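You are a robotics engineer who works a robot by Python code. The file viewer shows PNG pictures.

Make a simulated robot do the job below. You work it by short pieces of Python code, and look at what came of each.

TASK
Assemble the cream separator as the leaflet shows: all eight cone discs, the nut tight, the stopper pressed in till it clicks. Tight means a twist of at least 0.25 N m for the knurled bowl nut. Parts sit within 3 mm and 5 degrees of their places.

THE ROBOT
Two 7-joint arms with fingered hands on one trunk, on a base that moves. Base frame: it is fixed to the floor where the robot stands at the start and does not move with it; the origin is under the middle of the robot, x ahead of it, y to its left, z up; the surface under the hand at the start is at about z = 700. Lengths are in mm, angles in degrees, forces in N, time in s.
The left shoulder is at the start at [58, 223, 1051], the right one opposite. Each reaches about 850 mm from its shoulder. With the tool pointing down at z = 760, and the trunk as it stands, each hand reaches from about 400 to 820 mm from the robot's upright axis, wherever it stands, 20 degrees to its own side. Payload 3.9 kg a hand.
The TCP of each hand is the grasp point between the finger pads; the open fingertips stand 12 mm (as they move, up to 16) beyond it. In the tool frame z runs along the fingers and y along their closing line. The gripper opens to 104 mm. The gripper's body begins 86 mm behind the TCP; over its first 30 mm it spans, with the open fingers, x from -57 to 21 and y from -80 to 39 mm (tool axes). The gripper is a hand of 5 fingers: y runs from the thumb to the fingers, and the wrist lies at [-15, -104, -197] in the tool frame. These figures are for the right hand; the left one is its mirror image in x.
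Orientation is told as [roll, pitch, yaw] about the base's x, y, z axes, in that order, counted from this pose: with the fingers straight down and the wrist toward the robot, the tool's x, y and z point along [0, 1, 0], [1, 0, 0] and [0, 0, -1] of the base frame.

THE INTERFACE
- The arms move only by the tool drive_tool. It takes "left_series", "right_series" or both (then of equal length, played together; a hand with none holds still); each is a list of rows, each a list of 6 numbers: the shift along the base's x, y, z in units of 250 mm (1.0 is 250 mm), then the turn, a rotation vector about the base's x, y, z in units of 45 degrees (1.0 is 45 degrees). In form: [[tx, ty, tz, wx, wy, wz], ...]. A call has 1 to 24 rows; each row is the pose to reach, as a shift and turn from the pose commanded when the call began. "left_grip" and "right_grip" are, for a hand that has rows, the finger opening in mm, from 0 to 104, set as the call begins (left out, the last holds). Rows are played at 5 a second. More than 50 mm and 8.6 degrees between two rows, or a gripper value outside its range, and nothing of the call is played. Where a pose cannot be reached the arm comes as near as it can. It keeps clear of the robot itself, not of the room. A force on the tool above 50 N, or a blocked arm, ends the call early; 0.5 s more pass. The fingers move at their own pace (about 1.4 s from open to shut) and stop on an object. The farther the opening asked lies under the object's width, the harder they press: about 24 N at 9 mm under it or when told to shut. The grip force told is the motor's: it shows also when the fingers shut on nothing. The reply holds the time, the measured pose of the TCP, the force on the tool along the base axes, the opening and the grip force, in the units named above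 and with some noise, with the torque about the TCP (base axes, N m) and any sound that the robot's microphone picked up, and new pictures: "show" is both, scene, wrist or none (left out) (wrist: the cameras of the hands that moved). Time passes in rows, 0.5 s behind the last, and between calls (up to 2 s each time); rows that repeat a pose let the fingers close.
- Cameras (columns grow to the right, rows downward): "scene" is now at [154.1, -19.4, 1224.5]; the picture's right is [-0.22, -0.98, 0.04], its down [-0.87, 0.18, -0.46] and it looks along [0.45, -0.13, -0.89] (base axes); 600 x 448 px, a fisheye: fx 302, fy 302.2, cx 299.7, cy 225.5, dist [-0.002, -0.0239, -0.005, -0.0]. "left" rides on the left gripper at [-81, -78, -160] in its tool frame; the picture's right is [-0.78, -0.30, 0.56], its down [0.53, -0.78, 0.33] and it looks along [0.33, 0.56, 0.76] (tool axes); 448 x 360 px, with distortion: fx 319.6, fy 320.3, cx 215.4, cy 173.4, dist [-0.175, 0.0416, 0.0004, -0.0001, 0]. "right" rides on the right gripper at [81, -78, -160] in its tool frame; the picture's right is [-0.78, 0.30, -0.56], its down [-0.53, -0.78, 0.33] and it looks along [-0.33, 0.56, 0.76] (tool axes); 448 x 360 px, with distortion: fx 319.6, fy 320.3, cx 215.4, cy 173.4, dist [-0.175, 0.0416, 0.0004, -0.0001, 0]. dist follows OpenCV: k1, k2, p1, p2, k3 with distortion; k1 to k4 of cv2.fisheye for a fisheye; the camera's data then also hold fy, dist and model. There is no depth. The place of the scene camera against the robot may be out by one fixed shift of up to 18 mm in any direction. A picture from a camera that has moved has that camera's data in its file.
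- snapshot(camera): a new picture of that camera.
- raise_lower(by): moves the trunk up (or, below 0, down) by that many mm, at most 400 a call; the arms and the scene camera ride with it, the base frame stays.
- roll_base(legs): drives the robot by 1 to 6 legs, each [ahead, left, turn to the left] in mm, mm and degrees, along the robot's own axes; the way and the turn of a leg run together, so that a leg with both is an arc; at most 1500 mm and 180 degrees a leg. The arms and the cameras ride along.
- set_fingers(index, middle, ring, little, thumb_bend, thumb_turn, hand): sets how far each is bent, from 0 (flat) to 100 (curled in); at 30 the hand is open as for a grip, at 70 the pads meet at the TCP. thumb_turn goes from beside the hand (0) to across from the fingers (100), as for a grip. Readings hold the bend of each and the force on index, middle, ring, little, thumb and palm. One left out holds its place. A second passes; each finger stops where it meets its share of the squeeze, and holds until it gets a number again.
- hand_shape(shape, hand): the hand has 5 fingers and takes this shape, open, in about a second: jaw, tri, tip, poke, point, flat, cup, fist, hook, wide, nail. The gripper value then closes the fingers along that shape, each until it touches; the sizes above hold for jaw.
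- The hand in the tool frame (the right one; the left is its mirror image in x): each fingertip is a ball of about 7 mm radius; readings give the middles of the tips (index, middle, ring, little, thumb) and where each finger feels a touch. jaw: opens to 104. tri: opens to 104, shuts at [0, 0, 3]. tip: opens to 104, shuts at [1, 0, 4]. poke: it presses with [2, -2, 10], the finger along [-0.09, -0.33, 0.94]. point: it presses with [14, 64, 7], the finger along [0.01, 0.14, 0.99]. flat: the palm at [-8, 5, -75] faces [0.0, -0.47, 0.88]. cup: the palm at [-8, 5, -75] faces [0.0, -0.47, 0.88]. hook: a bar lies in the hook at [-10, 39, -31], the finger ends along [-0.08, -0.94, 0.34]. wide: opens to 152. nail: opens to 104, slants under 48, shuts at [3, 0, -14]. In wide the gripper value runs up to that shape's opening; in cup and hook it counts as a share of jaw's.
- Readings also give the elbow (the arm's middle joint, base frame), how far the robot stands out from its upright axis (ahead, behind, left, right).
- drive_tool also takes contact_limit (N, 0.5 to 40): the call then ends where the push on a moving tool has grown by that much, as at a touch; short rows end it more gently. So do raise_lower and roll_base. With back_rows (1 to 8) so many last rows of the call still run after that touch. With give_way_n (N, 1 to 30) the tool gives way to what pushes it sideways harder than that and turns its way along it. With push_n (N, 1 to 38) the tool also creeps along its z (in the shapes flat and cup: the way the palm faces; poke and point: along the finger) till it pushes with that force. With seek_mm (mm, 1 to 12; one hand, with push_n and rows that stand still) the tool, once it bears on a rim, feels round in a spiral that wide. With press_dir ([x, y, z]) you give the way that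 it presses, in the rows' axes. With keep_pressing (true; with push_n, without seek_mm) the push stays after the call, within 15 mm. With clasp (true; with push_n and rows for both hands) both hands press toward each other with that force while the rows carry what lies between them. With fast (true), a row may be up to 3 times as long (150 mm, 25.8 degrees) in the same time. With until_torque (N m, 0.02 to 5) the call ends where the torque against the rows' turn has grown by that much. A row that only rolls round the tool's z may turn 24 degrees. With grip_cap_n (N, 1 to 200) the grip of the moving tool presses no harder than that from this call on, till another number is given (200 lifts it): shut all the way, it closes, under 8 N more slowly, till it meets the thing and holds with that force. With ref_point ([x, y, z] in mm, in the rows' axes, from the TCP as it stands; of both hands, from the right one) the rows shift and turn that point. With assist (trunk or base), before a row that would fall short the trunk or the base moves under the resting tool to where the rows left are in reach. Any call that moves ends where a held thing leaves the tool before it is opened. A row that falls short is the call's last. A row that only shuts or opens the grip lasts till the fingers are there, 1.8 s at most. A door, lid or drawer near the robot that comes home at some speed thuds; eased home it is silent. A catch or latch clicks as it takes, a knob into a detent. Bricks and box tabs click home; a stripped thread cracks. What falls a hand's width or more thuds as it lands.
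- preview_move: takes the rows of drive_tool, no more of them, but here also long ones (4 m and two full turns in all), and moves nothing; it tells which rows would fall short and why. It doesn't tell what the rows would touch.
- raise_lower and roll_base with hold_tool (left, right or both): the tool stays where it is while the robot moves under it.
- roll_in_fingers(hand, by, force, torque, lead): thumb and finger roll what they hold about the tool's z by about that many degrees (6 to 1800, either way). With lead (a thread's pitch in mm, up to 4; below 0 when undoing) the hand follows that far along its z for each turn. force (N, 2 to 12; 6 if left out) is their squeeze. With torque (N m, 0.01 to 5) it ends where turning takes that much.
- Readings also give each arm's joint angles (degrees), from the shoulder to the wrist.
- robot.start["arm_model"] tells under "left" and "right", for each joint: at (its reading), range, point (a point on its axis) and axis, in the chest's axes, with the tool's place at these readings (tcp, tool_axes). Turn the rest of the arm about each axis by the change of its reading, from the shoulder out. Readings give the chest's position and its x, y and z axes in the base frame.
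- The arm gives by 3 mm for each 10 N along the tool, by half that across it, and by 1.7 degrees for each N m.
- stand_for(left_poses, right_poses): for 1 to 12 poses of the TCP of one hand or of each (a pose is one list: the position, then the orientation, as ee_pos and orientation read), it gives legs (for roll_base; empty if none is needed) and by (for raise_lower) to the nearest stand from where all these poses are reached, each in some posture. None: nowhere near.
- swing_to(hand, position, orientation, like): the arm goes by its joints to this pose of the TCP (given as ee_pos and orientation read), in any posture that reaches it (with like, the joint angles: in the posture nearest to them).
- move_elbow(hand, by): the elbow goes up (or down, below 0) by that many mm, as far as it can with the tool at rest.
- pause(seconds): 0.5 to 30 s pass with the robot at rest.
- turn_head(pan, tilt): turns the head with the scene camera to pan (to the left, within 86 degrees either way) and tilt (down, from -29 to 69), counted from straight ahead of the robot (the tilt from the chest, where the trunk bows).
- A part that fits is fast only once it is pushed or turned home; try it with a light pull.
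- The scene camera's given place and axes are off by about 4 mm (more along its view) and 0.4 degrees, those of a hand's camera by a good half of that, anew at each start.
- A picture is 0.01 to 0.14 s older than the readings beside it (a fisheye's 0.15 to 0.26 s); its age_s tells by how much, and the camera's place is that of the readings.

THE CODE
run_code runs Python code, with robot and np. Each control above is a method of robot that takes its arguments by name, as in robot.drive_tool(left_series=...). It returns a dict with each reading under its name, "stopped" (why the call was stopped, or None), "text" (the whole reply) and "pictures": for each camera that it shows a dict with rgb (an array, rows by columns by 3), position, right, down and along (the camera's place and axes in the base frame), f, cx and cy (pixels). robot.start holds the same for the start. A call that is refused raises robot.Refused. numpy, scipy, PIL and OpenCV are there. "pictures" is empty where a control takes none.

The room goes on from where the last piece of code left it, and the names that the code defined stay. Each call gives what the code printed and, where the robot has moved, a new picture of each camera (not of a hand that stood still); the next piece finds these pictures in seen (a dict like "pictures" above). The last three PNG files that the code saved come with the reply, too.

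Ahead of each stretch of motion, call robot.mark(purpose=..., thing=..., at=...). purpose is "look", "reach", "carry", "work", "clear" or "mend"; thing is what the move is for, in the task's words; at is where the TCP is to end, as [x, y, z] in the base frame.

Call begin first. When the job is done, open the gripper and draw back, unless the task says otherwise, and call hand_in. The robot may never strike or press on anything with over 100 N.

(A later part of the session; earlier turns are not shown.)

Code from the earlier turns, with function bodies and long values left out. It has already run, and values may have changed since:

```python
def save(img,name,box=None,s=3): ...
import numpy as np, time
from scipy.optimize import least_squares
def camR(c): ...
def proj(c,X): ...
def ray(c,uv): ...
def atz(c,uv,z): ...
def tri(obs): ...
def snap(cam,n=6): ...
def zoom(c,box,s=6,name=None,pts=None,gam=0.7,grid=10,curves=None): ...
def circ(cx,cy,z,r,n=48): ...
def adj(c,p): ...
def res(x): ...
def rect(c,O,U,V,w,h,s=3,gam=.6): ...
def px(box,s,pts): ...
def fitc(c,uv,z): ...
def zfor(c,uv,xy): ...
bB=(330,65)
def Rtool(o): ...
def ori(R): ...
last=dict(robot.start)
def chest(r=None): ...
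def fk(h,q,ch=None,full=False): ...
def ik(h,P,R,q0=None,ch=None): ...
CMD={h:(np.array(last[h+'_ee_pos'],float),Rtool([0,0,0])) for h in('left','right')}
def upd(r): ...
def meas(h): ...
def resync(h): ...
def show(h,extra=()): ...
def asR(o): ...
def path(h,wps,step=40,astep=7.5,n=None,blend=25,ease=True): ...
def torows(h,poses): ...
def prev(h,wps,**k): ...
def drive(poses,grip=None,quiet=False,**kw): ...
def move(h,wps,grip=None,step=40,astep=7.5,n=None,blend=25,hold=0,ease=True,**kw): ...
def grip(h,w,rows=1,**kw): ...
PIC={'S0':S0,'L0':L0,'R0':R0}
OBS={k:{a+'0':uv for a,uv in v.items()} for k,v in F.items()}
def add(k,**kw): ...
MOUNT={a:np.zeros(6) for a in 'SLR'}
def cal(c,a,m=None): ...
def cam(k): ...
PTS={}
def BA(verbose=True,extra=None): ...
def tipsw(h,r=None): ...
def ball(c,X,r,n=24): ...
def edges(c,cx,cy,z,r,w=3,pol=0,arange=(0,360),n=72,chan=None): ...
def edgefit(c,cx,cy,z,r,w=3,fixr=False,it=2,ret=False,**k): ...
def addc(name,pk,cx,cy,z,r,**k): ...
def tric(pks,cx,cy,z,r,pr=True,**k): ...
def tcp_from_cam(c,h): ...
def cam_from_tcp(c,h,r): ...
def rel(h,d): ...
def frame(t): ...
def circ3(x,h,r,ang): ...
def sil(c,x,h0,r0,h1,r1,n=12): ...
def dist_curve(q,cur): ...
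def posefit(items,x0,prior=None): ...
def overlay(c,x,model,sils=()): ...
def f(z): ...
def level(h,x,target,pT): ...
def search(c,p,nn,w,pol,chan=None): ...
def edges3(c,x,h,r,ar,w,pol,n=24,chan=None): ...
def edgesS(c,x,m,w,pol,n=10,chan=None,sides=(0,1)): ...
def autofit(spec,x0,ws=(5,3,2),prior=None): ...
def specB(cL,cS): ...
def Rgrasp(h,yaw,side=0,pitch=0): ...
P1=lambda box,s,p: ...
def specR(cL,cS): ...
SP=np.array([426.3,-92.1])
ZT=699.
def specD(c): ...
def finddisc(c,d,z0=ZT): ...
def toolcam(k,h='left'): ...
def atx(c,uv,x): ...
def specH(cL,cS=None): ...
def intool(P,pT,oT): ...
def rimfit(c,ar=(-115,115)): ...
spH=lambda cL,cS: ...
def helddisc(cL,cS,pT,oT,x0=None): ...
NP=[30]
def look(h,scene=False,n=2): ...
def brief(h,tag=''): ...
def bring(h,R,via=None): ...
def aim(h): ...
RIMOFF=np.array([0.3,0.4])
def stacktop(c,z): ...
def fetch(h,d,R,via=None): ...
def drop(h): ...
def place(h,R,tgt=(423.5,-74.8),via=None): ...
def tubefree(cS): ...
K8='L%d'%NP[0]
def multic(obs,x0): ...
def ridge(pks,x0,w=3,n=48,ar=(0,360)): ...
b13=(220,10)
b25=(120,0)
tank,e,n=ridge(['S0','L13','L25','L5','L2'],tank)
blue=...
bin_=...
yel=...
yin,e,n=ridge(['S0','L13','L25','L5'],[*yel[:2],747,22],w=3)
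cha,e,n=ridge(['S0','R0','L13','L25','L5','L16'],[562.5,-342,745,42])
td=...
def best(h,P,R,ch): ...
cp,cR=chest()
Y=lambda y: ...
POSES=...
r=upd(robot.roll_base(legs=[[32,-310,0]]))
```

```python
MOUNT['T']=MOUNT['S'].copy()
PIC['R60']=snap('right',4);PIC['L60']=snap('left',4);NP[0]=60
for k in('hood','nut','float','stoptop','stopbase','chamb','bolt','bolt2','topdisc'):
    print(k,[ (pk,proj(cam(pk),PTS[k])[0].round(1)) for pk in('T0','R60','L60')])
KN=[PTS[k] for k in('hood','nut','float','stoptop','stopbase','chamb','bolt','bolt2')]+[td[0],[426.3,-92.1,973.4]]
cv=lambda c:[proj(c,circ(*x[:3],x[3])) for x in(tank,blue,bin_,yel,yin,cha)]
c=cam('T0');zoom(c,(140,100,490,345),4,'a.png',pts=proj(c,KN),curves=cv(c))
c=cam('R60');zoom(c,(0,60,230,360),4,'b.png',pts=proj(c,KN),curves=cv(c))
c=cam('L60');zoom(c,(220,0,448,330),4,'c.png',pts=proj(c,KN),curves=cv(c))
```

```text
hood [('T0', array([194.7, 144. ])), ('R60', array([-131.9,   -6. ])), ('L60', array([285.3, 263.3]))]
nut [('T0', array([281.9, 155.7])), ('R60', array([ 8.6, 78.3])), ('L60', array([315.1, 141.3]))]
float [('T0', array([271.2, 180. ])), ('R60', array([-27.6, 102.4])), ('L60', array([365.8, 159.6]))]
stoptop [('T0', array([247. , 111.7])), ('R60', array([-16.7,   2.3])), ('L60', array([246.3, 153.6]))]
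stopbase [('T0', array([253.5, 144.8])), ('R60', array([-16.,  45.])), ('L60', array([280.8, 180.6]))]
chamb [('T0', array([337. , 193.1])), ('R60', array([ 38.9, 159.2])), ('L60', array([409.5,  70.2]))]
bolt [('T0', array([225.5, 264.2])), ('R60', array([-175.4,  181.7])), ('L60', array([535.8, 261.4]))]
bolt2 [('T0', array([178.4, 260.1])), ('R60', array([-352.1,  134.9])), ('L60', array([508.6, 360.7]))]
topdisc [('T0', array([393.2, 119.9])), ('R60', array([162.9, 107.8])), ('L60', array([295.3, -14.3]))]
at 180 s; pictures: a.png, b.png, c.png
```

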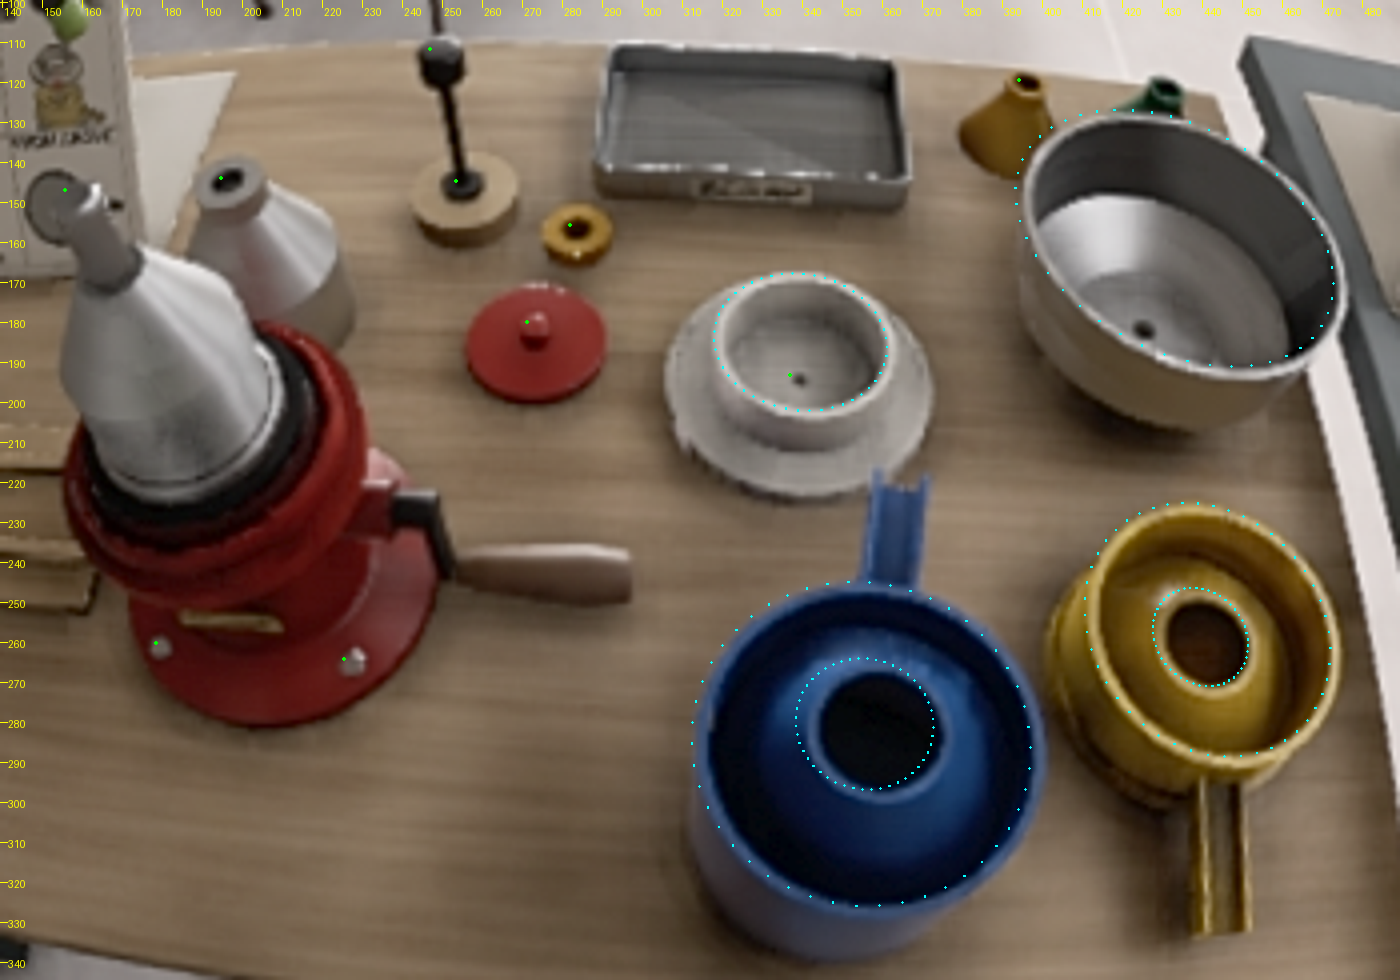

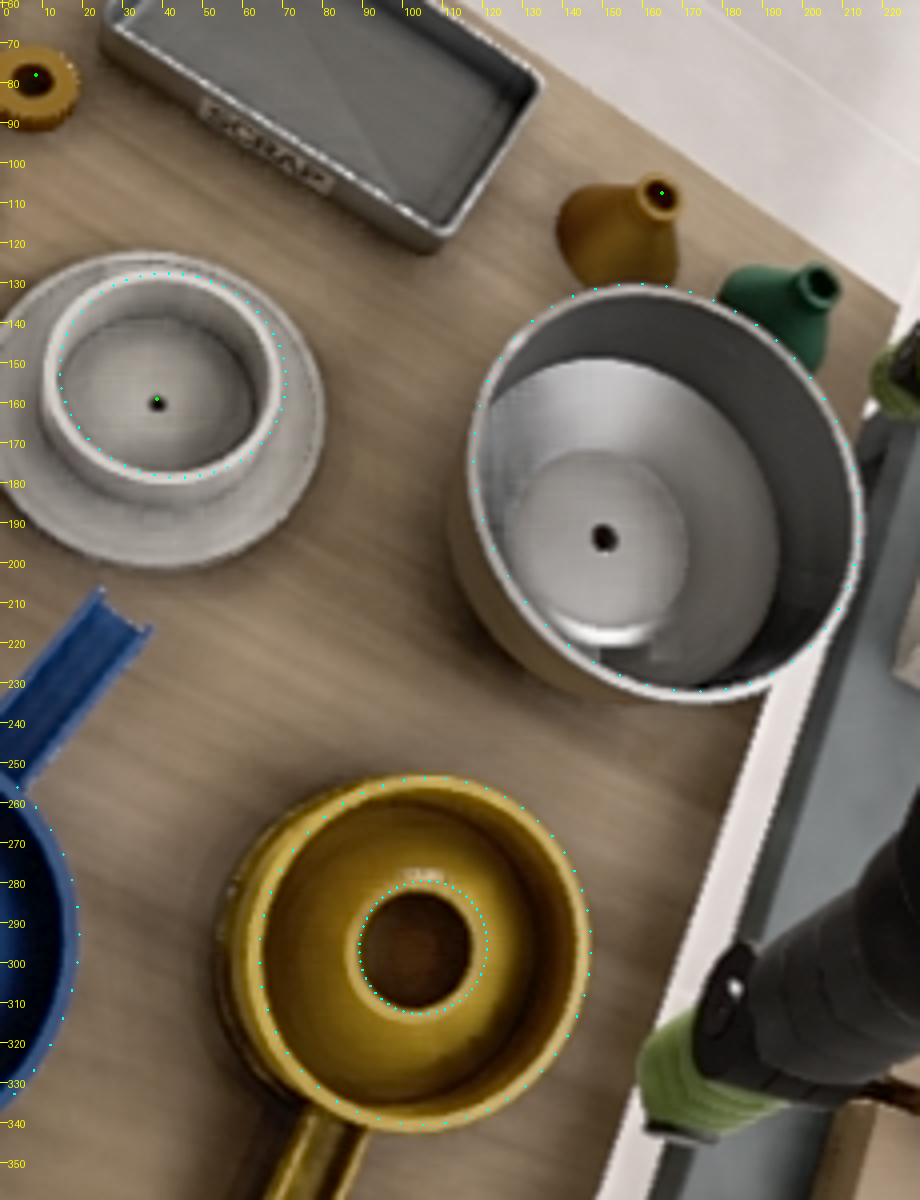

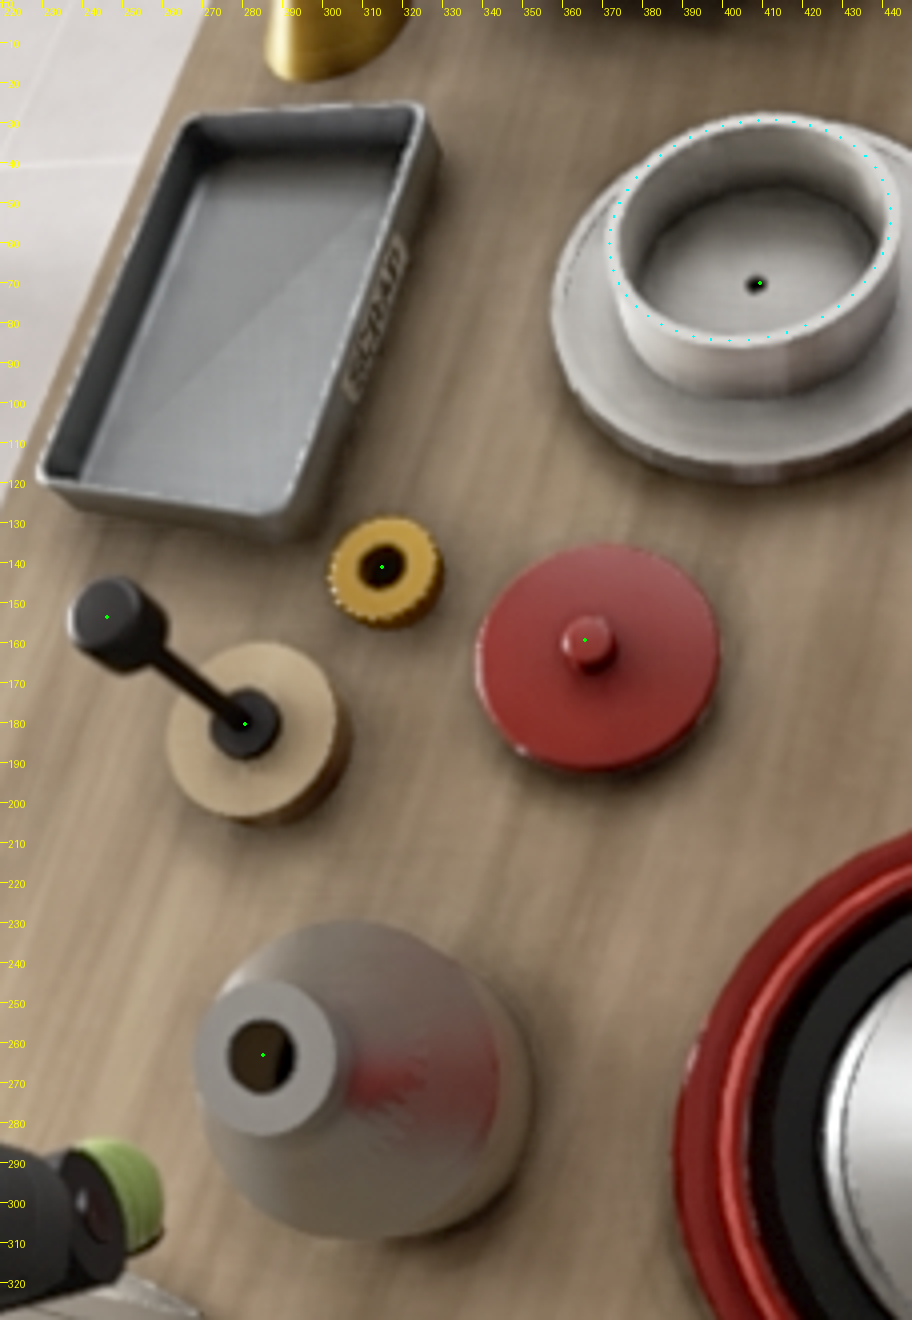

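```python
def BA(verbose=True):
    KEY='SLRT';names=list(OBS); pics=sorted({p for v in OBS.values() for p in v})
    X0=np.array([tri([(cam(a),np.array(uv)) for a,uv in OBS[k].items()])[0] for k in names])
    idx={p:[j for j,k in enumerate(names) if p in OBS[k]] for p in pics}
    uvs={p:np.array([OBS[names[j]][p] for j in idx[p]]) for p in pics};n=len(pics)
    def res(x,det=False):
        M=dict(zip(KEY,x[:24].reshape(4,6))); E=x[24:24+6*n].reshape(n,6); X=x[24+6*n:].reshape(-1,3); r=[];D={}
        for i,p in enumerate(pics):
            e=proj(cal(PIC[p],p[0],M[p[0]]+E[i]),X[idx[p]])-uvs[p]; D[p]=e; r+=list((e/0.5).ravel())
        if det: return D
        r=np.array(r); r=np.sign(r)*np.sqrt(4*(np.sqrt(1+r*r/2)-1))
        return np.r_[r,M['S'][:3]/10,M['S'][3:]/0.3,M['L'][:3]/1.8,M['L'][3:]/0.2,M['R'][:3]/1.8,M['R'][3:]/0.2,(M['T'][:3]-M['S'][:3])/4,(M['T'][3:]-M['S'][3:])/0.1,(E/np.array([1,1,1,.06,.06,.06])).ravel()]
    s=least_squares(res,np.r_[np.concatenate([MOUNT[a] for a in KEY]),np.zeros(6*n),X0.ravel()])
    for i,a in enumerate(KEY): MOUNT[a]=s.x[6*i:6*i+6].copy()
    for j,k in enumerate(names): PTS[k]=s.x[24+6*n+3*j:27+6*n+3*j].copy()
    if verbose:
        print(MOUNT,'cost',s.cost);print({k:PTS[k].round(1).tolist() for k in names})
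        for p,e in res(s.x,True).items():
            for j,ee in zip(idx[p],e):
                if np.linalg.norm(ee)>1.2: print('  resid',p,names[j],ee)
bT=(140,100);bR=(0,60);bLL=(220,0)
add('hood',T0=P1(bT,4,(227,180)),L60=P1(bLL,4,(262,1057)));add('nut',T0=P1(bT,4,(576,227)),R60=P1(bR,4,(33,79)),L60=P1(bLL,4,(381,567)))
add('float',T0=P1(bT,4,(534,324)),L60=P1(bLL,4,(587,638)));add('stoptop',T0=P1(bT,4,(440,50)),L60=P1(bLL,4,(107,614)));add('stopbase',T0=P1(bT,4,(463,184)),L60=P1(bLL,4,(245,723)))
add('chamb',T0=P1(bT,4,(800,380)),R60=P1(bR,4,(157,403)),L60=P1(bLL,4,(756,285)),L13=P1(b13,5,(339,701)))
add('bolt',T0=P1(bT,4,(353,661)));add('bolt2',T0=P1(bT,4,(161,648)))
add('topdisc',T0=P1(bT,4,(1027,82)),R60=P1(bR,4,(660,196)),L13=P1(b13,5,(154,190)))
add('green',T0=P1(bT,4,(1165,87)),R60=P1(bR,4,(818,284)),L13=P1(b13,5,(273,86)))
add('tankhole',T0=P1(bT,4,(1144,329)),R60=P1(bR,4,(604,538)))
add('tubeend',T0=P1(bT,4,(85,201)),S13=tuple(proj(cam('S13'),edgefit(cam('S13'),*SP,974,7.6,pol=-1)[:3])[0]),L13=tuple(proj(cam('L13'),edgefit(cam('L13'),*SP,974,7.6,pol=-1)[:3])[0]))
add('yellowhole',T0=P1(bT,4,(1207,643)),R60=P1(bR,4,(416,951)),L13=P1(b13,5,(1002,565)))
add('bluehole',T0=P1(bT,4,(880,730)),S0=P1(bB,6,(778,828)),L25=P1(b25,4,(785,177)))
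add('nut',**{K8:P1((0,0),3,(1275,184))});add('stopbase',**{K8:P1((0,0),3,(1040,378))});add('stoptop',**{K8:P1((0,0),3,(872,72))})
BA()
```

```text
{'S': array([ 4.53, 11.51, -4.45,  0.04, -0.06,  0.05]), 'L': array([-0.09,  1.57,  1.51,  0.21, -0.08, -0.03]), 'R': array([ 0.86,  0.7 , -0.38, -0.04, -0.04,  0.16]), 'T': array([ 0.51,  8.85, -3.83,  0.05, -0.04,  0.08])} cost 24.628137991850547
{'hood': [587.3, -45.5, 815.9], 'disc8': [700.2, -46.3, 742.1], 'stoptop': [677.5, -139.7, 827.4], 'stopbase': [677.7, -139.9, 726.0], 'nut': [656.0, -210.3, 715.7], 'float': [575.8, -199.1, 724.9], 'spindle': [426.0, -90.9, 856.9], 'plate': [426.0, -91.2, 828.9], 'leaf': [619.0, 49.7, 701.4], 'standc': [501.7, 15.8, 709.1], 'standc2': [386.5, 134.9, 706.3], 'disc3': [500.5, 201.1, 740.1], 'ring': [443.8, 75.3, 722.0], 'chamb': [561.4, -341.6, 714.0], 'chambrim': [562.2, -341.1, 744.5], 'bolt': [378.2, -142.7, 717.4], 'yellowhole': [413.7, -538.5, 743.8], 'tubetop': [304.7, 72.2, 843.6], 'flange': [303.7, 73.2, 712.6], 'bolt2': [374.0, -43.6, 716.4], 'standc3': [496.5, 138.9, 708.8], 'standc4': [392.3, 10.8, 706.6], 'topdisc': [779.4, -476.1, 753.9], 'dot': [633.4, 110.6, 747.1], 'step': [304.2, 74.0, 724.5], 'railA': [423.9, 13.1, 719.9], 'railB': [476.6, 14.3, 717.1], 'bolt3': [473.7, -39.1, 716.9], 'green': [793.6, -571.2, 756.3], 'tankhole': [621.1, -540.3, 714.0], 'tubeend': [427.8, -92.8, 968.9], 'bluehole': [330.4, -369.0, 826.0]}
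at 180 s; pictures: none, as the robot has not moved
```

```python
robot.mark(purpose='reach',thing='yellow top disc',at=[780,-476,752])
upd(robot.hand_shape(shape='tri',hand='right'))
TD=np.array([779.6,-476.2]);CMD['right']=(CMD['right'][0],Rtool(last['right_orientation']))
wp=[((700,-478,930),Y(0)),((*TD,850),None),((*TD,788),None)]
r=prev('right',wp+[((*TD,750),None)])
move('right',wp,grip=46,step=42,blend=25)
show('right',['fingertips','joint angles'])
c,cS,pT,oT=look('right');print(pT,oT)
T=pT+np.array(last['right_fingertips'])@Rtool(oT).T
MT=[(0,36.6),(41.5,13.4),(55.5,13.3),(55.5,9.4)]
zoom(c,(100,130,310,330),5,'a.png',curves=overlay(c,np.r_[TD,ZT,0,0],MT)+[ball(c,t,7) for t in T[[0,1,4]]])
```

```text
every row is in reach
right fingertips at the last pose, as now bent (base frame): [[836.0, -469.0, 748.0], [837.0, -487.0, 747.0], [771.0, -503.0, 801.0], [769.0, -515.0, 807.0], [719.0, -478.0, 748.0]]
right t 184.5 pos [777.9, -477.5, 787.0] ori [-0.2, 0.2, -0.2] F [-0.3, -0.2, 0.0] T [0.01, 0.0, -0.02] w 45.5 gf 0.0 ff [0.0, 0.0, 0.0, 0.0, 0.0, 0.0] | stopped: None
   > right joints allow a turn about the tool's z of: [50.0, -40.0]
right t 184.5 pos [777.9, -477.5, 787.0] ori [-0.2, 0.2, -0.2] F [-0.3, -0.2, 0.0] T [0.01, 0.0, -0.02] w 45.5 gf 0.0 ff [0.0, 0.0, 0.0, 0.0, 0.0, 0.0] | stopped: None
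    fingertips [[8.7, 29.4, 3.6], [-9.6, 30.3, 3.8], [-24.2, -7.3, -55.4], [-37.0, -8.0, -63.0], [-0.2, -31.3, 2.9]]
    joint angles [90.3, 20.4, -82.0, 51.9, 58.2, -57.4, 38.3]
   > right joints allow a turn about the tool's z of: [50.0, -40.0]
[ 777.82 -476.5   786.86] [-0.   -0.04 -0.21]
at 185 s; pictures: scene, right, a.png
```

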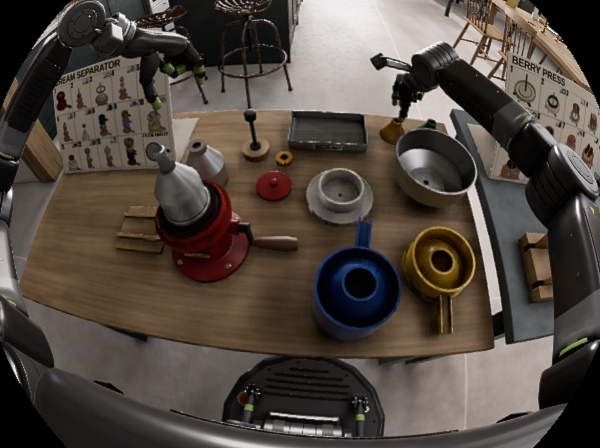

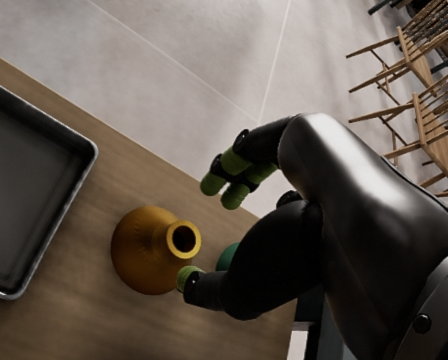

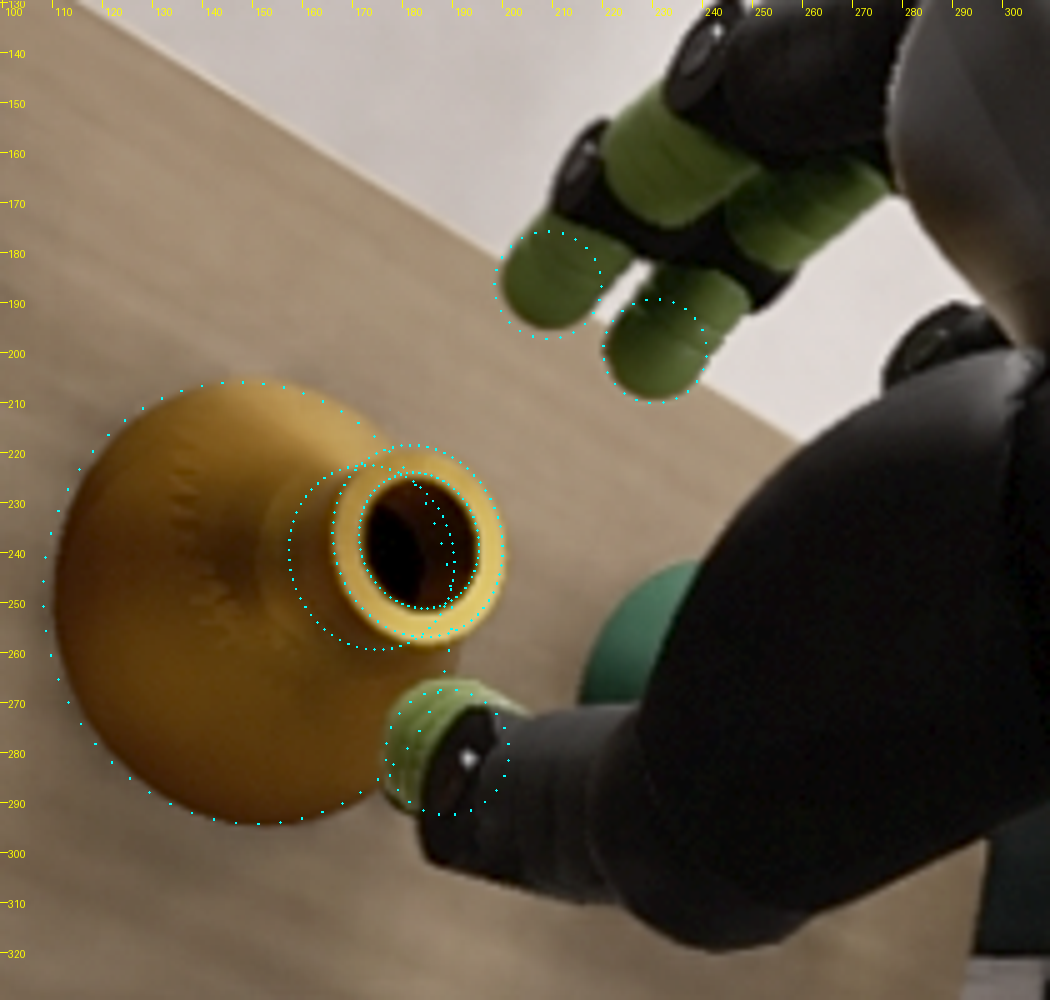

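```python
sp=[(c,('c',55.5,13.3),(0,360),-1),(c,('c',55.5,9.3),(0,360),1),(c,('c',0,36.6),(-110,110),0)]
x,e,its=autofit(sp,np.r_[TD,ZT,0,0],ws=(4,2),prior=lambda x:[(x[2]-ZT)/1.0,x[3]*20,x[4]*20]);print(x,e)
print('top',edgefit(c,*x[:2],754.5,13.3,pol=-1),'base',edgefit(c,*x[:2],ZT,36.6,pol=0,arange=(20,240)))
d=np.r_[x[:2],750.5]-pT;print(d)
h='right'
move(h,[(rel(h,(d[0],d[1],-15)),None),(rel(h,d),None)],step=12,blend=5,contact_limit=5,ease=False)
grip(h,0,grip_cap_n=8);show(h,['fingertips'])
c,cS,pT,oT=look('right');print(pT,oT)
zoom(c,(130,130,310,330),5,'a.png',curves=overlay(c,x,MT))
```

```text
[ 779.87 -477.53  697.28   -0.01    0.01] 0.5710731233023923
top [ 779.03 -476.71  754.5    13.42   64.  ] base [ 780.45 -478.03  699.     37.07   72.  ]
[  2.05  -1.03 -36.36]
right t 186.4 pos [780.4, -477.9, 751.4] ori [-0.2, 0.2, -0.2] F [0.3, -0.1, 0.3] T [-0.03, 0.02, -0.02] w 45.5 gf 0.1 ff [0.0, 0.0, 0.1, 0.0, 0.1, 0.0] | stopped: None
   > right joints allow a turn about the tool's z of: [50.0, -40.0]
right t 188.4 pos [780.4, -478.2, 751.4] ori [-0.2, 0.2, -0.2] F [0.6, 0.1, 0.1] T [0.01, 0.03, -0.02] w 19.2 gf 8.6 ff [4.0, 3.7, 0.0, 0.0, 7.5, 0.0] | stopped: None
   > right_touch: [[5.6, 10.8, 3.9], [-6.1, 10.8, 4.0], -, -, [-0.2, -13.2, 3.8]]
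   > right joints allow a turn about the tool's z of: [50.0, -40.0]
right t 188.4 pos [780.4, -478.2, 751.4] ori [-0.2, 0.2, -0.2] F [0.6, 0.1, 0.1] T [0.01, 0.03, -0.02] w 19.2 gf 8.6 ff [4.0, 3.7, 0.0, 0.0, 7.5, 0.0] | stopped: None
    fingertips [[9.2, 15.6, 3.7], [-9.1, 14.9, 3.9], [-24.9, -6.7, -59.2], [-36.0, -6.5, -66.5], [0.5, -19.2, 3.4]]
   > right_touch: [[5.6, 10.8, 3.9], [-6.1, 10.8, 4.0], -, -, [-0.2, -13.2, 3.8]]
   > right joints allow a turn about the tool's z of: [50.0, -40.0]
[ 780.43 -477.21  750.42] [-0.08 -0.08 -0.14]
at 188 s; pictures: scene, right, a.png
```

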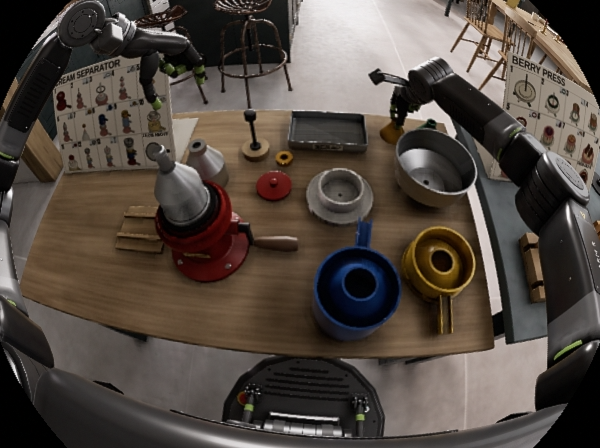

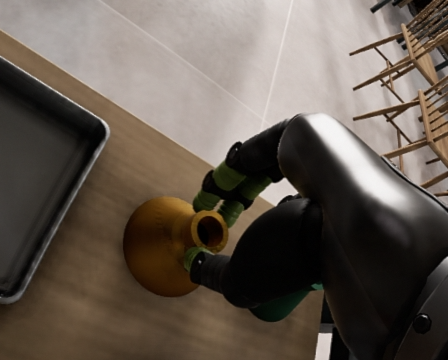

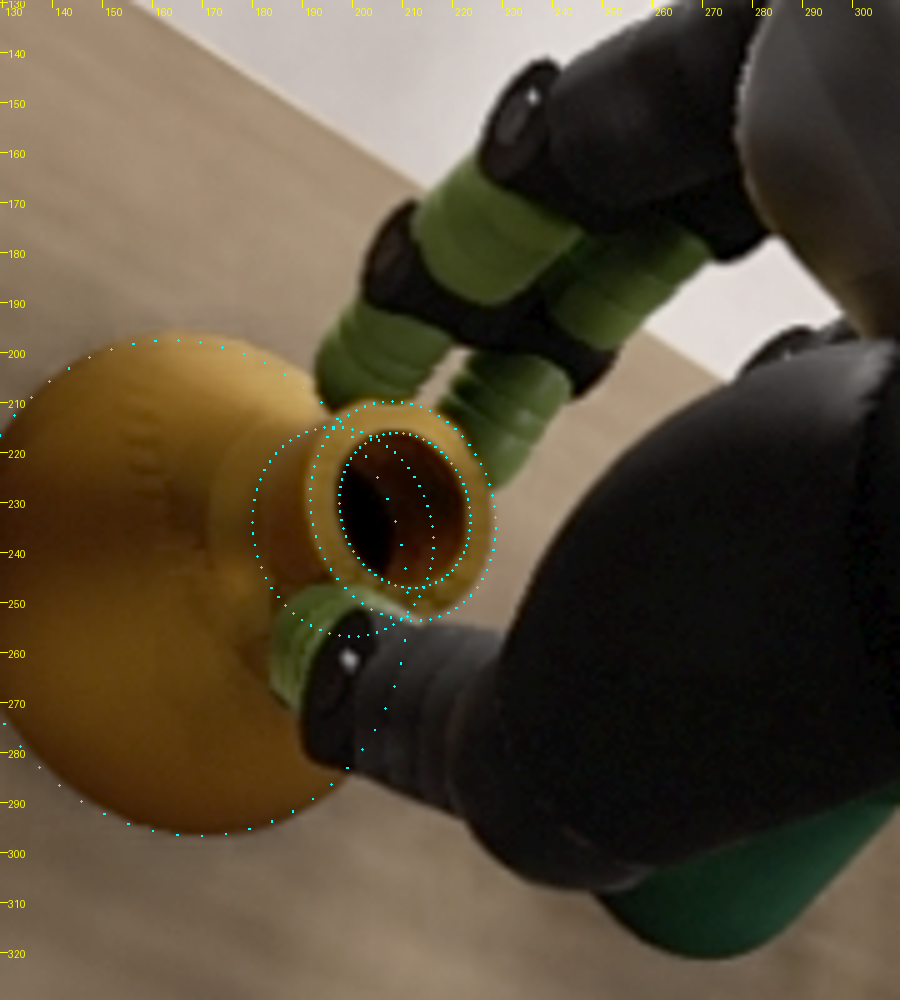

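```python
upd(robot.hand_shape(shape='tri',hand='left'))
robot.mark(purpose='carry',thing='yellow top disc',at=[426,-92,952])
RT=Y(50);off=RT@np.array([0,-0.5,0]);HOOD=np.array([587.5,-45.7])
pr=path('right',[(rel('right',(0,0,110)),None),((600,-310,1010),Y(25)),((470,-170,1040),Y(45)),((*(SP-off[:2]),1040),RT)],step=42,blend=28)
pl=path('left',[((*HOOD,852),Y(-88))],n=9);pl+=[pl[-1]]*(len(pr)-len(pl))
print(len(pr),robot.preview_move(right_series=torows('right',pr),left_series=torows('left',pl))['text'][:200])
drive({'right':pr,'left':pl},{'left':60})
c,cS,pT,oT=look('right');PIC['T1']=snap('scene',3);cS=cam('T1');print(pT,oT,last['right_fingertips'])
x0=np.r_[pT+off+np.array([0,0,-53]),0,0]
zoom(c,(50,130,280,360),4,'a.png',curves=overlay(c,x0,MT)+overlay(c,np.r_[SP,829,0,0],[(7,55.4)]))
zoom(cS,(90,70,240,250),6,'b.png',curves=overlay(cS,x0,MT)+overlay(cS,np.r_[SP,829,0,0],[(7,55.4),(144.4,7.5)]))
```

```text
18 every row is in reach
left fingertips at the last pose, as now bent (base frame): [[582.0, -102.0, 849.0], [599.0, -99.0, 848.0], [613.0, -35.0, 908.0], [624.0, -34.0, 914.0], [586.0, 16.0, 851.0]]
ri
right t 193.7 pos [423.3, -92.6, 1040.2] ori [0.3, 0.1, 50.0] F [-0.2, -0.8, -0.3] T [0.0, -0.01, 0.02] w 18.8 gf 8.2 ff [4.4, 3.7, 0.0, 0.0, 7.3, 0.0] | stopped: None
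   > right_touch: [[6.4, 11.2, 4.0], [-5.2, 11.2, 3.9], -, -, [0.5, -13.2, 3.0]]
   > left joints allow a turn about the tool's z of: [100.0, -80.0]
   > right joints allow a turn about the tool's z of: [40.0, -90.0]
left t 193.7 pos [588.5, -44.6, 851.0] ori [0.0, -0.3, -87.9] F [-1.0, 0.1, 0.2] T [0.01, 0.02, 0.02] w 59.8 gf 0.0 ff [0.1, 0.1, 0.1, 0.0, 0.0, 0.1] | stopped: None
   > right_touch: [[6.4, 11.2, 4.0], [-5.2, 11.2, 3.9], -, -, [0.5, -13.2, 3.0]]
   > left joints allow a turn about the tool's z of: [100.0, -80.0]
   > right joints allow a turn about the tool's z of: [40.0, -90.0]
[ 424.53  -92.75 1037.41] [ 0.33  0.02 50.12] [[9.2, 15.6, 3.7], [-9.1, 14.9, 3.9], [-25.8, -5.4, -66.0], [-37.2, -5.3, -69.6], [1.3, -19.7, 2.7]]
at 194 s; pictures: scene, right, left, a.png, b.png
```

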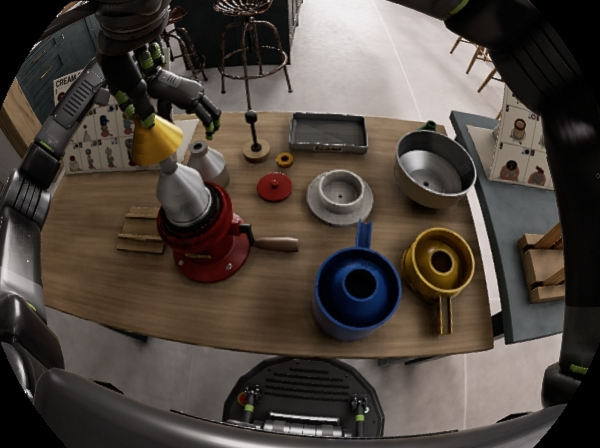

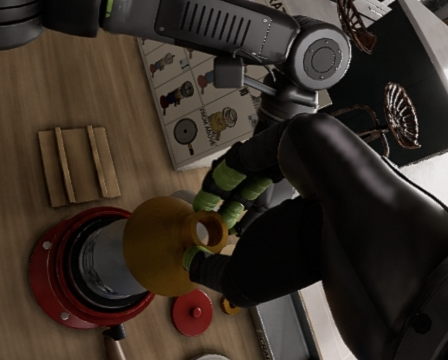

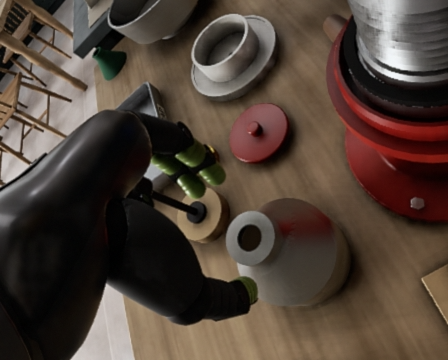

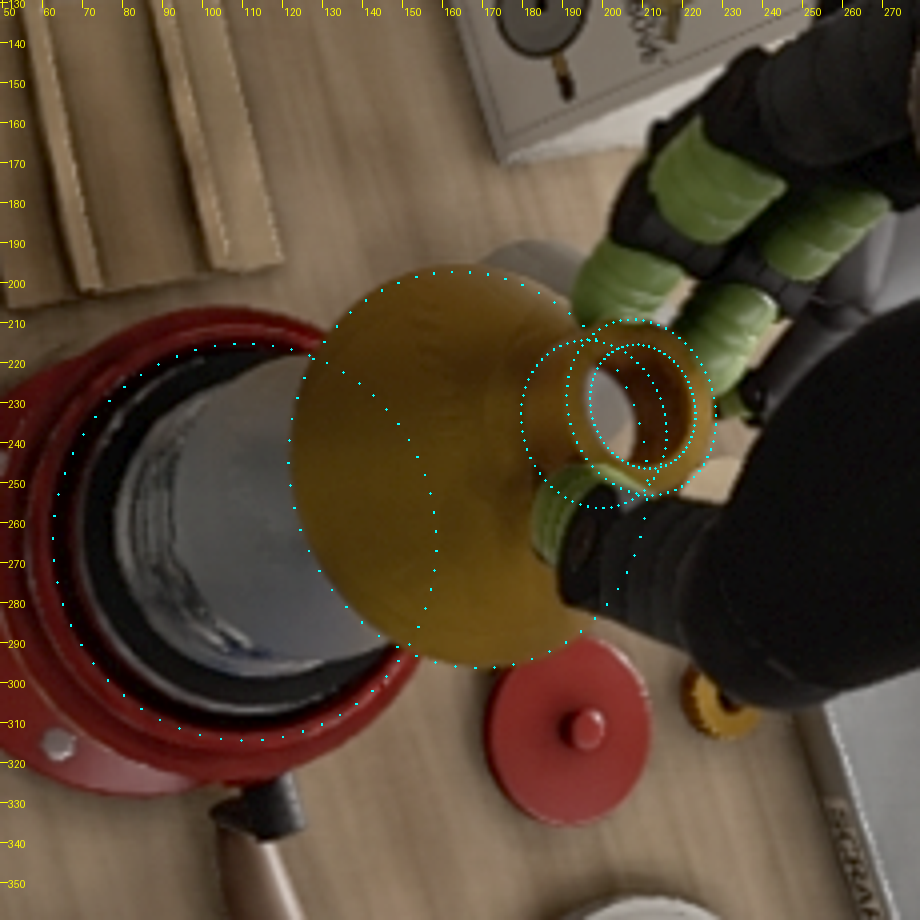

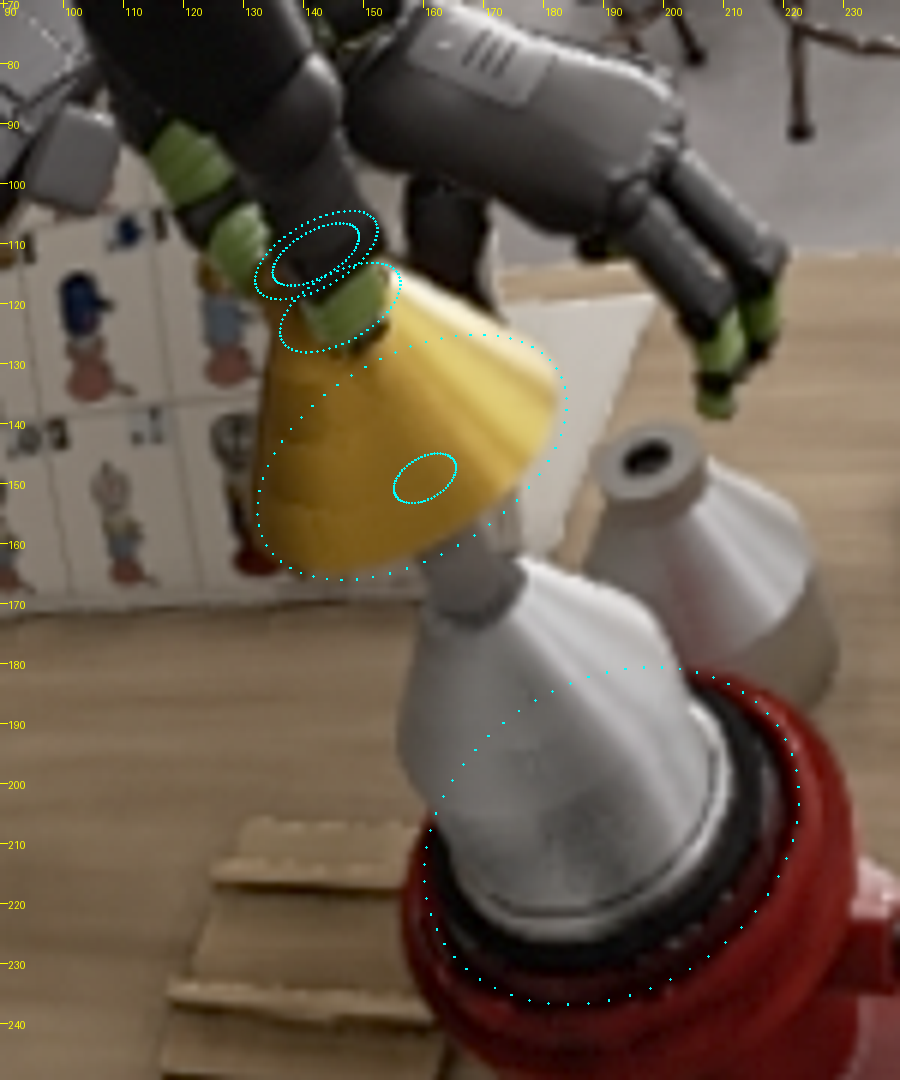

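```python
sp=[(c,('c',55.5,13.3),(-100,100),-1),(c,('c',55.5,9.3),(0,360),1),(c,('c',0,36.6),(-110,110),0)]
x,e,its=autofit(sp,x0,ws=(3,2),prior=lambda x:[(x[2]-x0[2])/0.7,x[3]/2,x[4]/2]);print(x,e)
hole=circ3(x,36,0,[0])[0];rim,e=rimfit(c,(-100,100));dd=rim+RIMOFF-hole[:2];print(hole,rim,e,dd)
# part of the offset is tracking lag that goes away in a slow move
lag=CMD['right'][0]-np.array(last['right_ee_pos']);print('lag',lag)
dd=dd-0.6*lag[:2]
move('right',[(rel('right',(dd[0],dd[1],-20)),None),(rel('right',(dd[0],dd[1],-42)),None)],step=14,blend=5)
c,cS,pT,oT=look('right');hole=pT+Rtool(oT)@np.array([0,-0.5,17]);rim,e=rimfit(c,(-100,100));print(pT,hole,rim,rim+RIMOFF-hole[:2])
```

```text
[424.32 -92.65 984.86  -0.91  -0.05] 0.5592954832974978
[ 423.75  -92.68 1020.86] [425.98 -90.03] 0.31619922269634815 [2.54 3.05]
lag [ 3.32  0.88 -0.2 ]
right t 195.1 pos [425.2, -91.2, 999.1] ori [0.3, 0.0, 50.0] F [0.1, -0.7, 0.1] T [0.03, 0.02, -0.03] w 18.8 gf 7.7 ff [4.4, 3.7, 0.1, 0.1, 7.4, 0.1] | stopped: None
   > right_touch: [[7.0, 11.2, 4.3], [-6.1, 11.0, 4.0], -, -, [0.1, -13.2, 2.7]]
   > right joints allow a turn about the tool's z of: [40.0, -90.0]
[427.95 -89.69 997.7 ] [427.59 -89.99 980.7 ] [427.24 -89.87] [-0.06  0.52]
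at 195 s; pictures: scene, right
```

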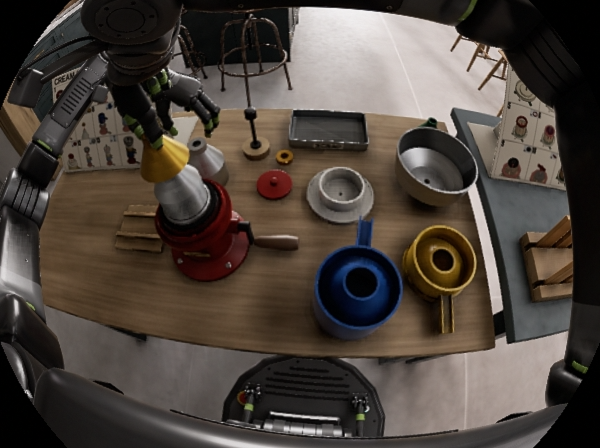

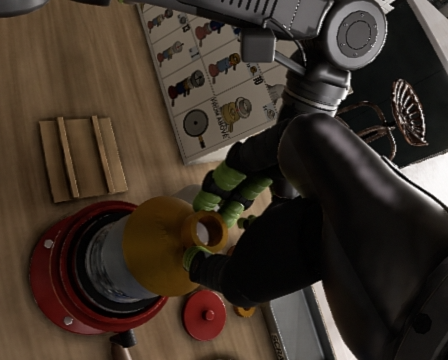

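```python
move('right',[(rel('right',(0,0,-52)),None)],step=5,ease=False,contact_limit=3)
c,cS,pT,oT=look('right');PIC['T2']=snap('scene',2);cS=cam('T2')
zoom(c,(50,130,280,360),4,'a.png')
zoom(cS,(110,110,240,250),6,'b.png')
```

```text
right t 198.0 pos [425.7, -90.6, 951.2] ori [0.3, 0.0, 50.0] F [-0.4, 0.3, 0.4] T [0.0, 0.02, -0.01] w 19.1 gf 8.2 ff [4.8, 4.3, 0.0, 0.0, 8.2, 0.1] | stopped: stopped in row 11 (right hand): the force on the tool changed by as much as was asked; the commanded pose now lies on the row's line, as far along as the tool got
   > right_touch: [[7.0, 10.8, 4.0], [-6.0, 10.8, 4.1], -, -, [-0.2, -12.8, 2.6]]
   > right joints allow a turn about the tool's z of: [40.0, -100.0]
   > stopped in row 11 (right hand): the force on the tool changed by as much as was asked; the commanded pose now lies on the row's line, as far along as the tool got
at 198 s; pictures: scene, right, a.png, b.png
```

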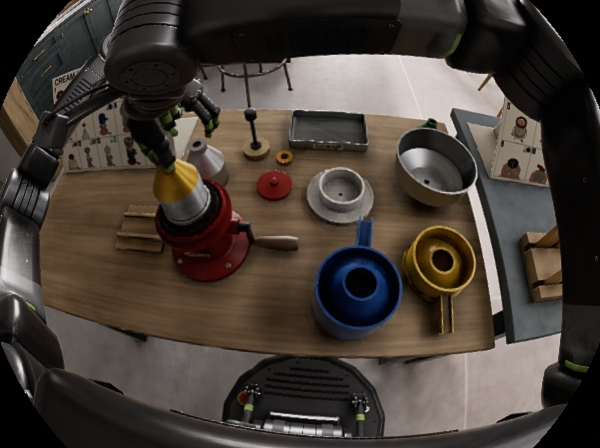

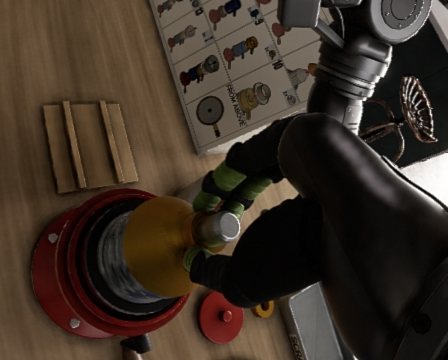

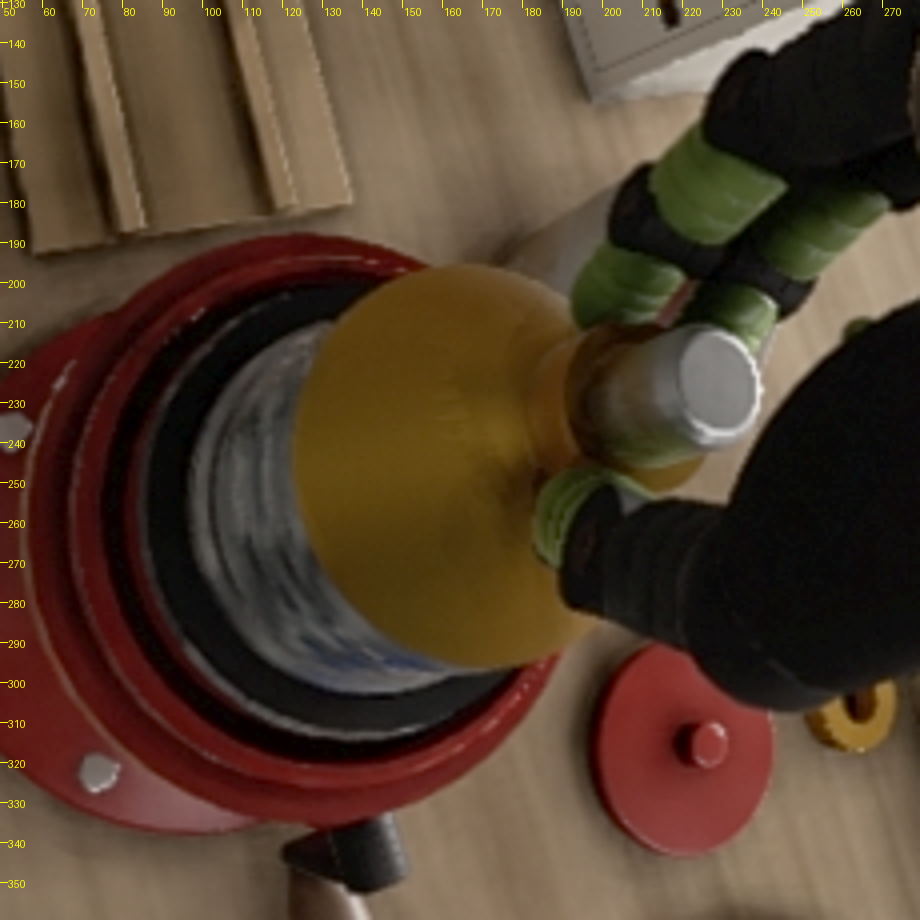

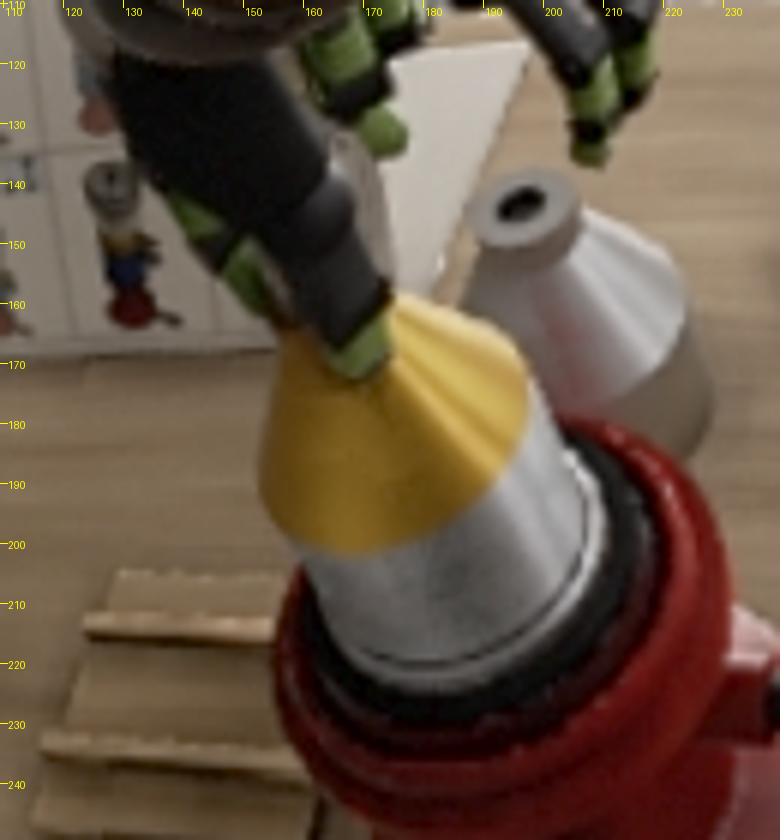

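```python
def Rside(phi,down):
    z=np.array([np.cos(np.radians(phi))*np.cos(np.radians(down)),np.sin(np.radians(phi))*np.cos(np.radians(down)),-np.sin(np.radians(down))])
    y=np.array([np.sin(np.radians(phi)),-np.cos(np.radians(phi)),0]);return np.c_[np.cross(y,z),y,z]
for phi in(80,95,110):
  for dn in(20,30):
    R=Rside(phi,dn)
    for nm,P in(('hold',np.r_[SP,888]),('wait',np.r_[SP,888]-130*R[:,2])):
        q,e,a=ik('right',P,R);pts=fk('right',q,full=True)[2];print(phi,dn,nm,q.round(0),round(e,1),round(a,1),'elbow',pts[3].round(0),'wrist',pts[5].round(0))
print(last['right_joint angles'])
```

```text
80 20 hold [ 62.   5. -83. 119.  -8. -73. 140.] 0.0 0.0 elbow [ 354. -543.  848.] wrist [ 290. -262.  941.]
80 20 wait [ 50.  19. -64. 142.   1. -78. 123.] 0.0 0.0 elbow [ 302. -628.  812.] wrist [ 269. -382.  986.]
80 30 hold [ 60.   0. -76. 119.  -0. -82. 126.] 0.0 0.0 elbow [ 349. -517.  843.] wrist [ 293. -250.  974.]
80 30 wait [ 70.  16. -69. 141.  16. -91. 130.] 0.0 0.0 elbow [ 376. -608.  897.] wrist [ 273. -360. 1039.]
95 20 hold [ 64.  12. -79. 117.   6. -52. 130.] 0.0 0.0 elbow [ 359. -582.  861.] wrist [ 339. -291.  941.]
95 20 wait [ 57.  30. -60. 133.  26. -52. 113.] 0.0 0.0 elbow [ 316. -685.  857.] wrist [ 350. -413.  986.]
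95 30 hold [ 64.   7. -73. 117.  15. -64. 116.] 0.0 0.0 elbow [ 362. -559.  860.] wrist [ 338. -279.  974.]
95 30 wait [ 73.  27. -65. 132.  34. -64. 115.] 0.0 0.0 elbow [ 365. -669.  918.] wrist [ 348. -391. 1039.]
110 20 hold [ 65.  15. -74. 111.  32. -35. 105.] 0.0 0.0 elbow [ 362. -600.  870.] wrist [ 393. -307.  941.]
110 20 wait [ 68.  33. -65. 117.  62. -33.  84.] 0.0 0.0 elbow [ 341. -698.  906.] wrist [ 435. -422.  986.]
110 30 hold [ 76.  14. -80. 111.  35. -42. 109.] 0.0 0.0 elbow [ 391. -594.  922.] wrist [ 389. -295.  974.]
110 30 wait [ 78.  30. -66. 118.  61. -44.  89.] 0.0 0.0 elbow [ 368. -683.  945.] wrist [ 428. -401. 1039.]
[121.0, -5.7, -90.7, 93.2, 80.6, -62.8, 56.8]
at 198 s; pictures: none, as the robot has not moved
```

```python
cL,_,pT,oT=look('left')
MH=[(0,43),(61,43),(101,19.2),(116.5,19.2),(116.5,9.3)]
sp=[(cL,('c',116.5,19.2),(0,360),0),(cL,('c',116.5,9.3),(0,360),1),(cL,('c',0,43),(-70,70),0)]
xh,e,its=autofit(sp,np.r_[HOOD,ZT,0,0],ws=(4,2),prior=lambda x:[(x[2]-ZT)/1.0,x[3]*20,x[4]*20]);print(xh,e,pT)
zoom(cL,(200,170,370,320),6,'a.png',curves=overlay(cL,xh,MH))
c=cam('L10');zoom(c,(160,0,270,150),6,'b.png',curves=overlay(c,np.r_[589,-46.5,ZT,0,0],MH))
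RH=Rside(105,28);PH=np.r_[SP,888];PW=PH-135*RH[:,2]
pr=path('right',[(rel('right',(0,0,50)),None),((440,-160,1005),Y(60)),(PW,RH)],step=40,blend=15)
print(len(pr),robot.preview_move(right_series=torows('right',pr))['text'][:300])
```

```text
[585.92 -44.75 701.85   0.02  -0.02] 0.7916077087523541 [587.29 -43.87 852.22]
15 every row is in reach
right fingertips at the last pose, as now bent (base frame): [[470.0, -196.0, 959.0], [472.0, -204.0, 943.0], [470.0, -276.0, 962.0], [473.0, -285.0, 953.0], [438.0, -210.0, 951.0]]
at 198 s; pictures: scene, a.png, b.png
```

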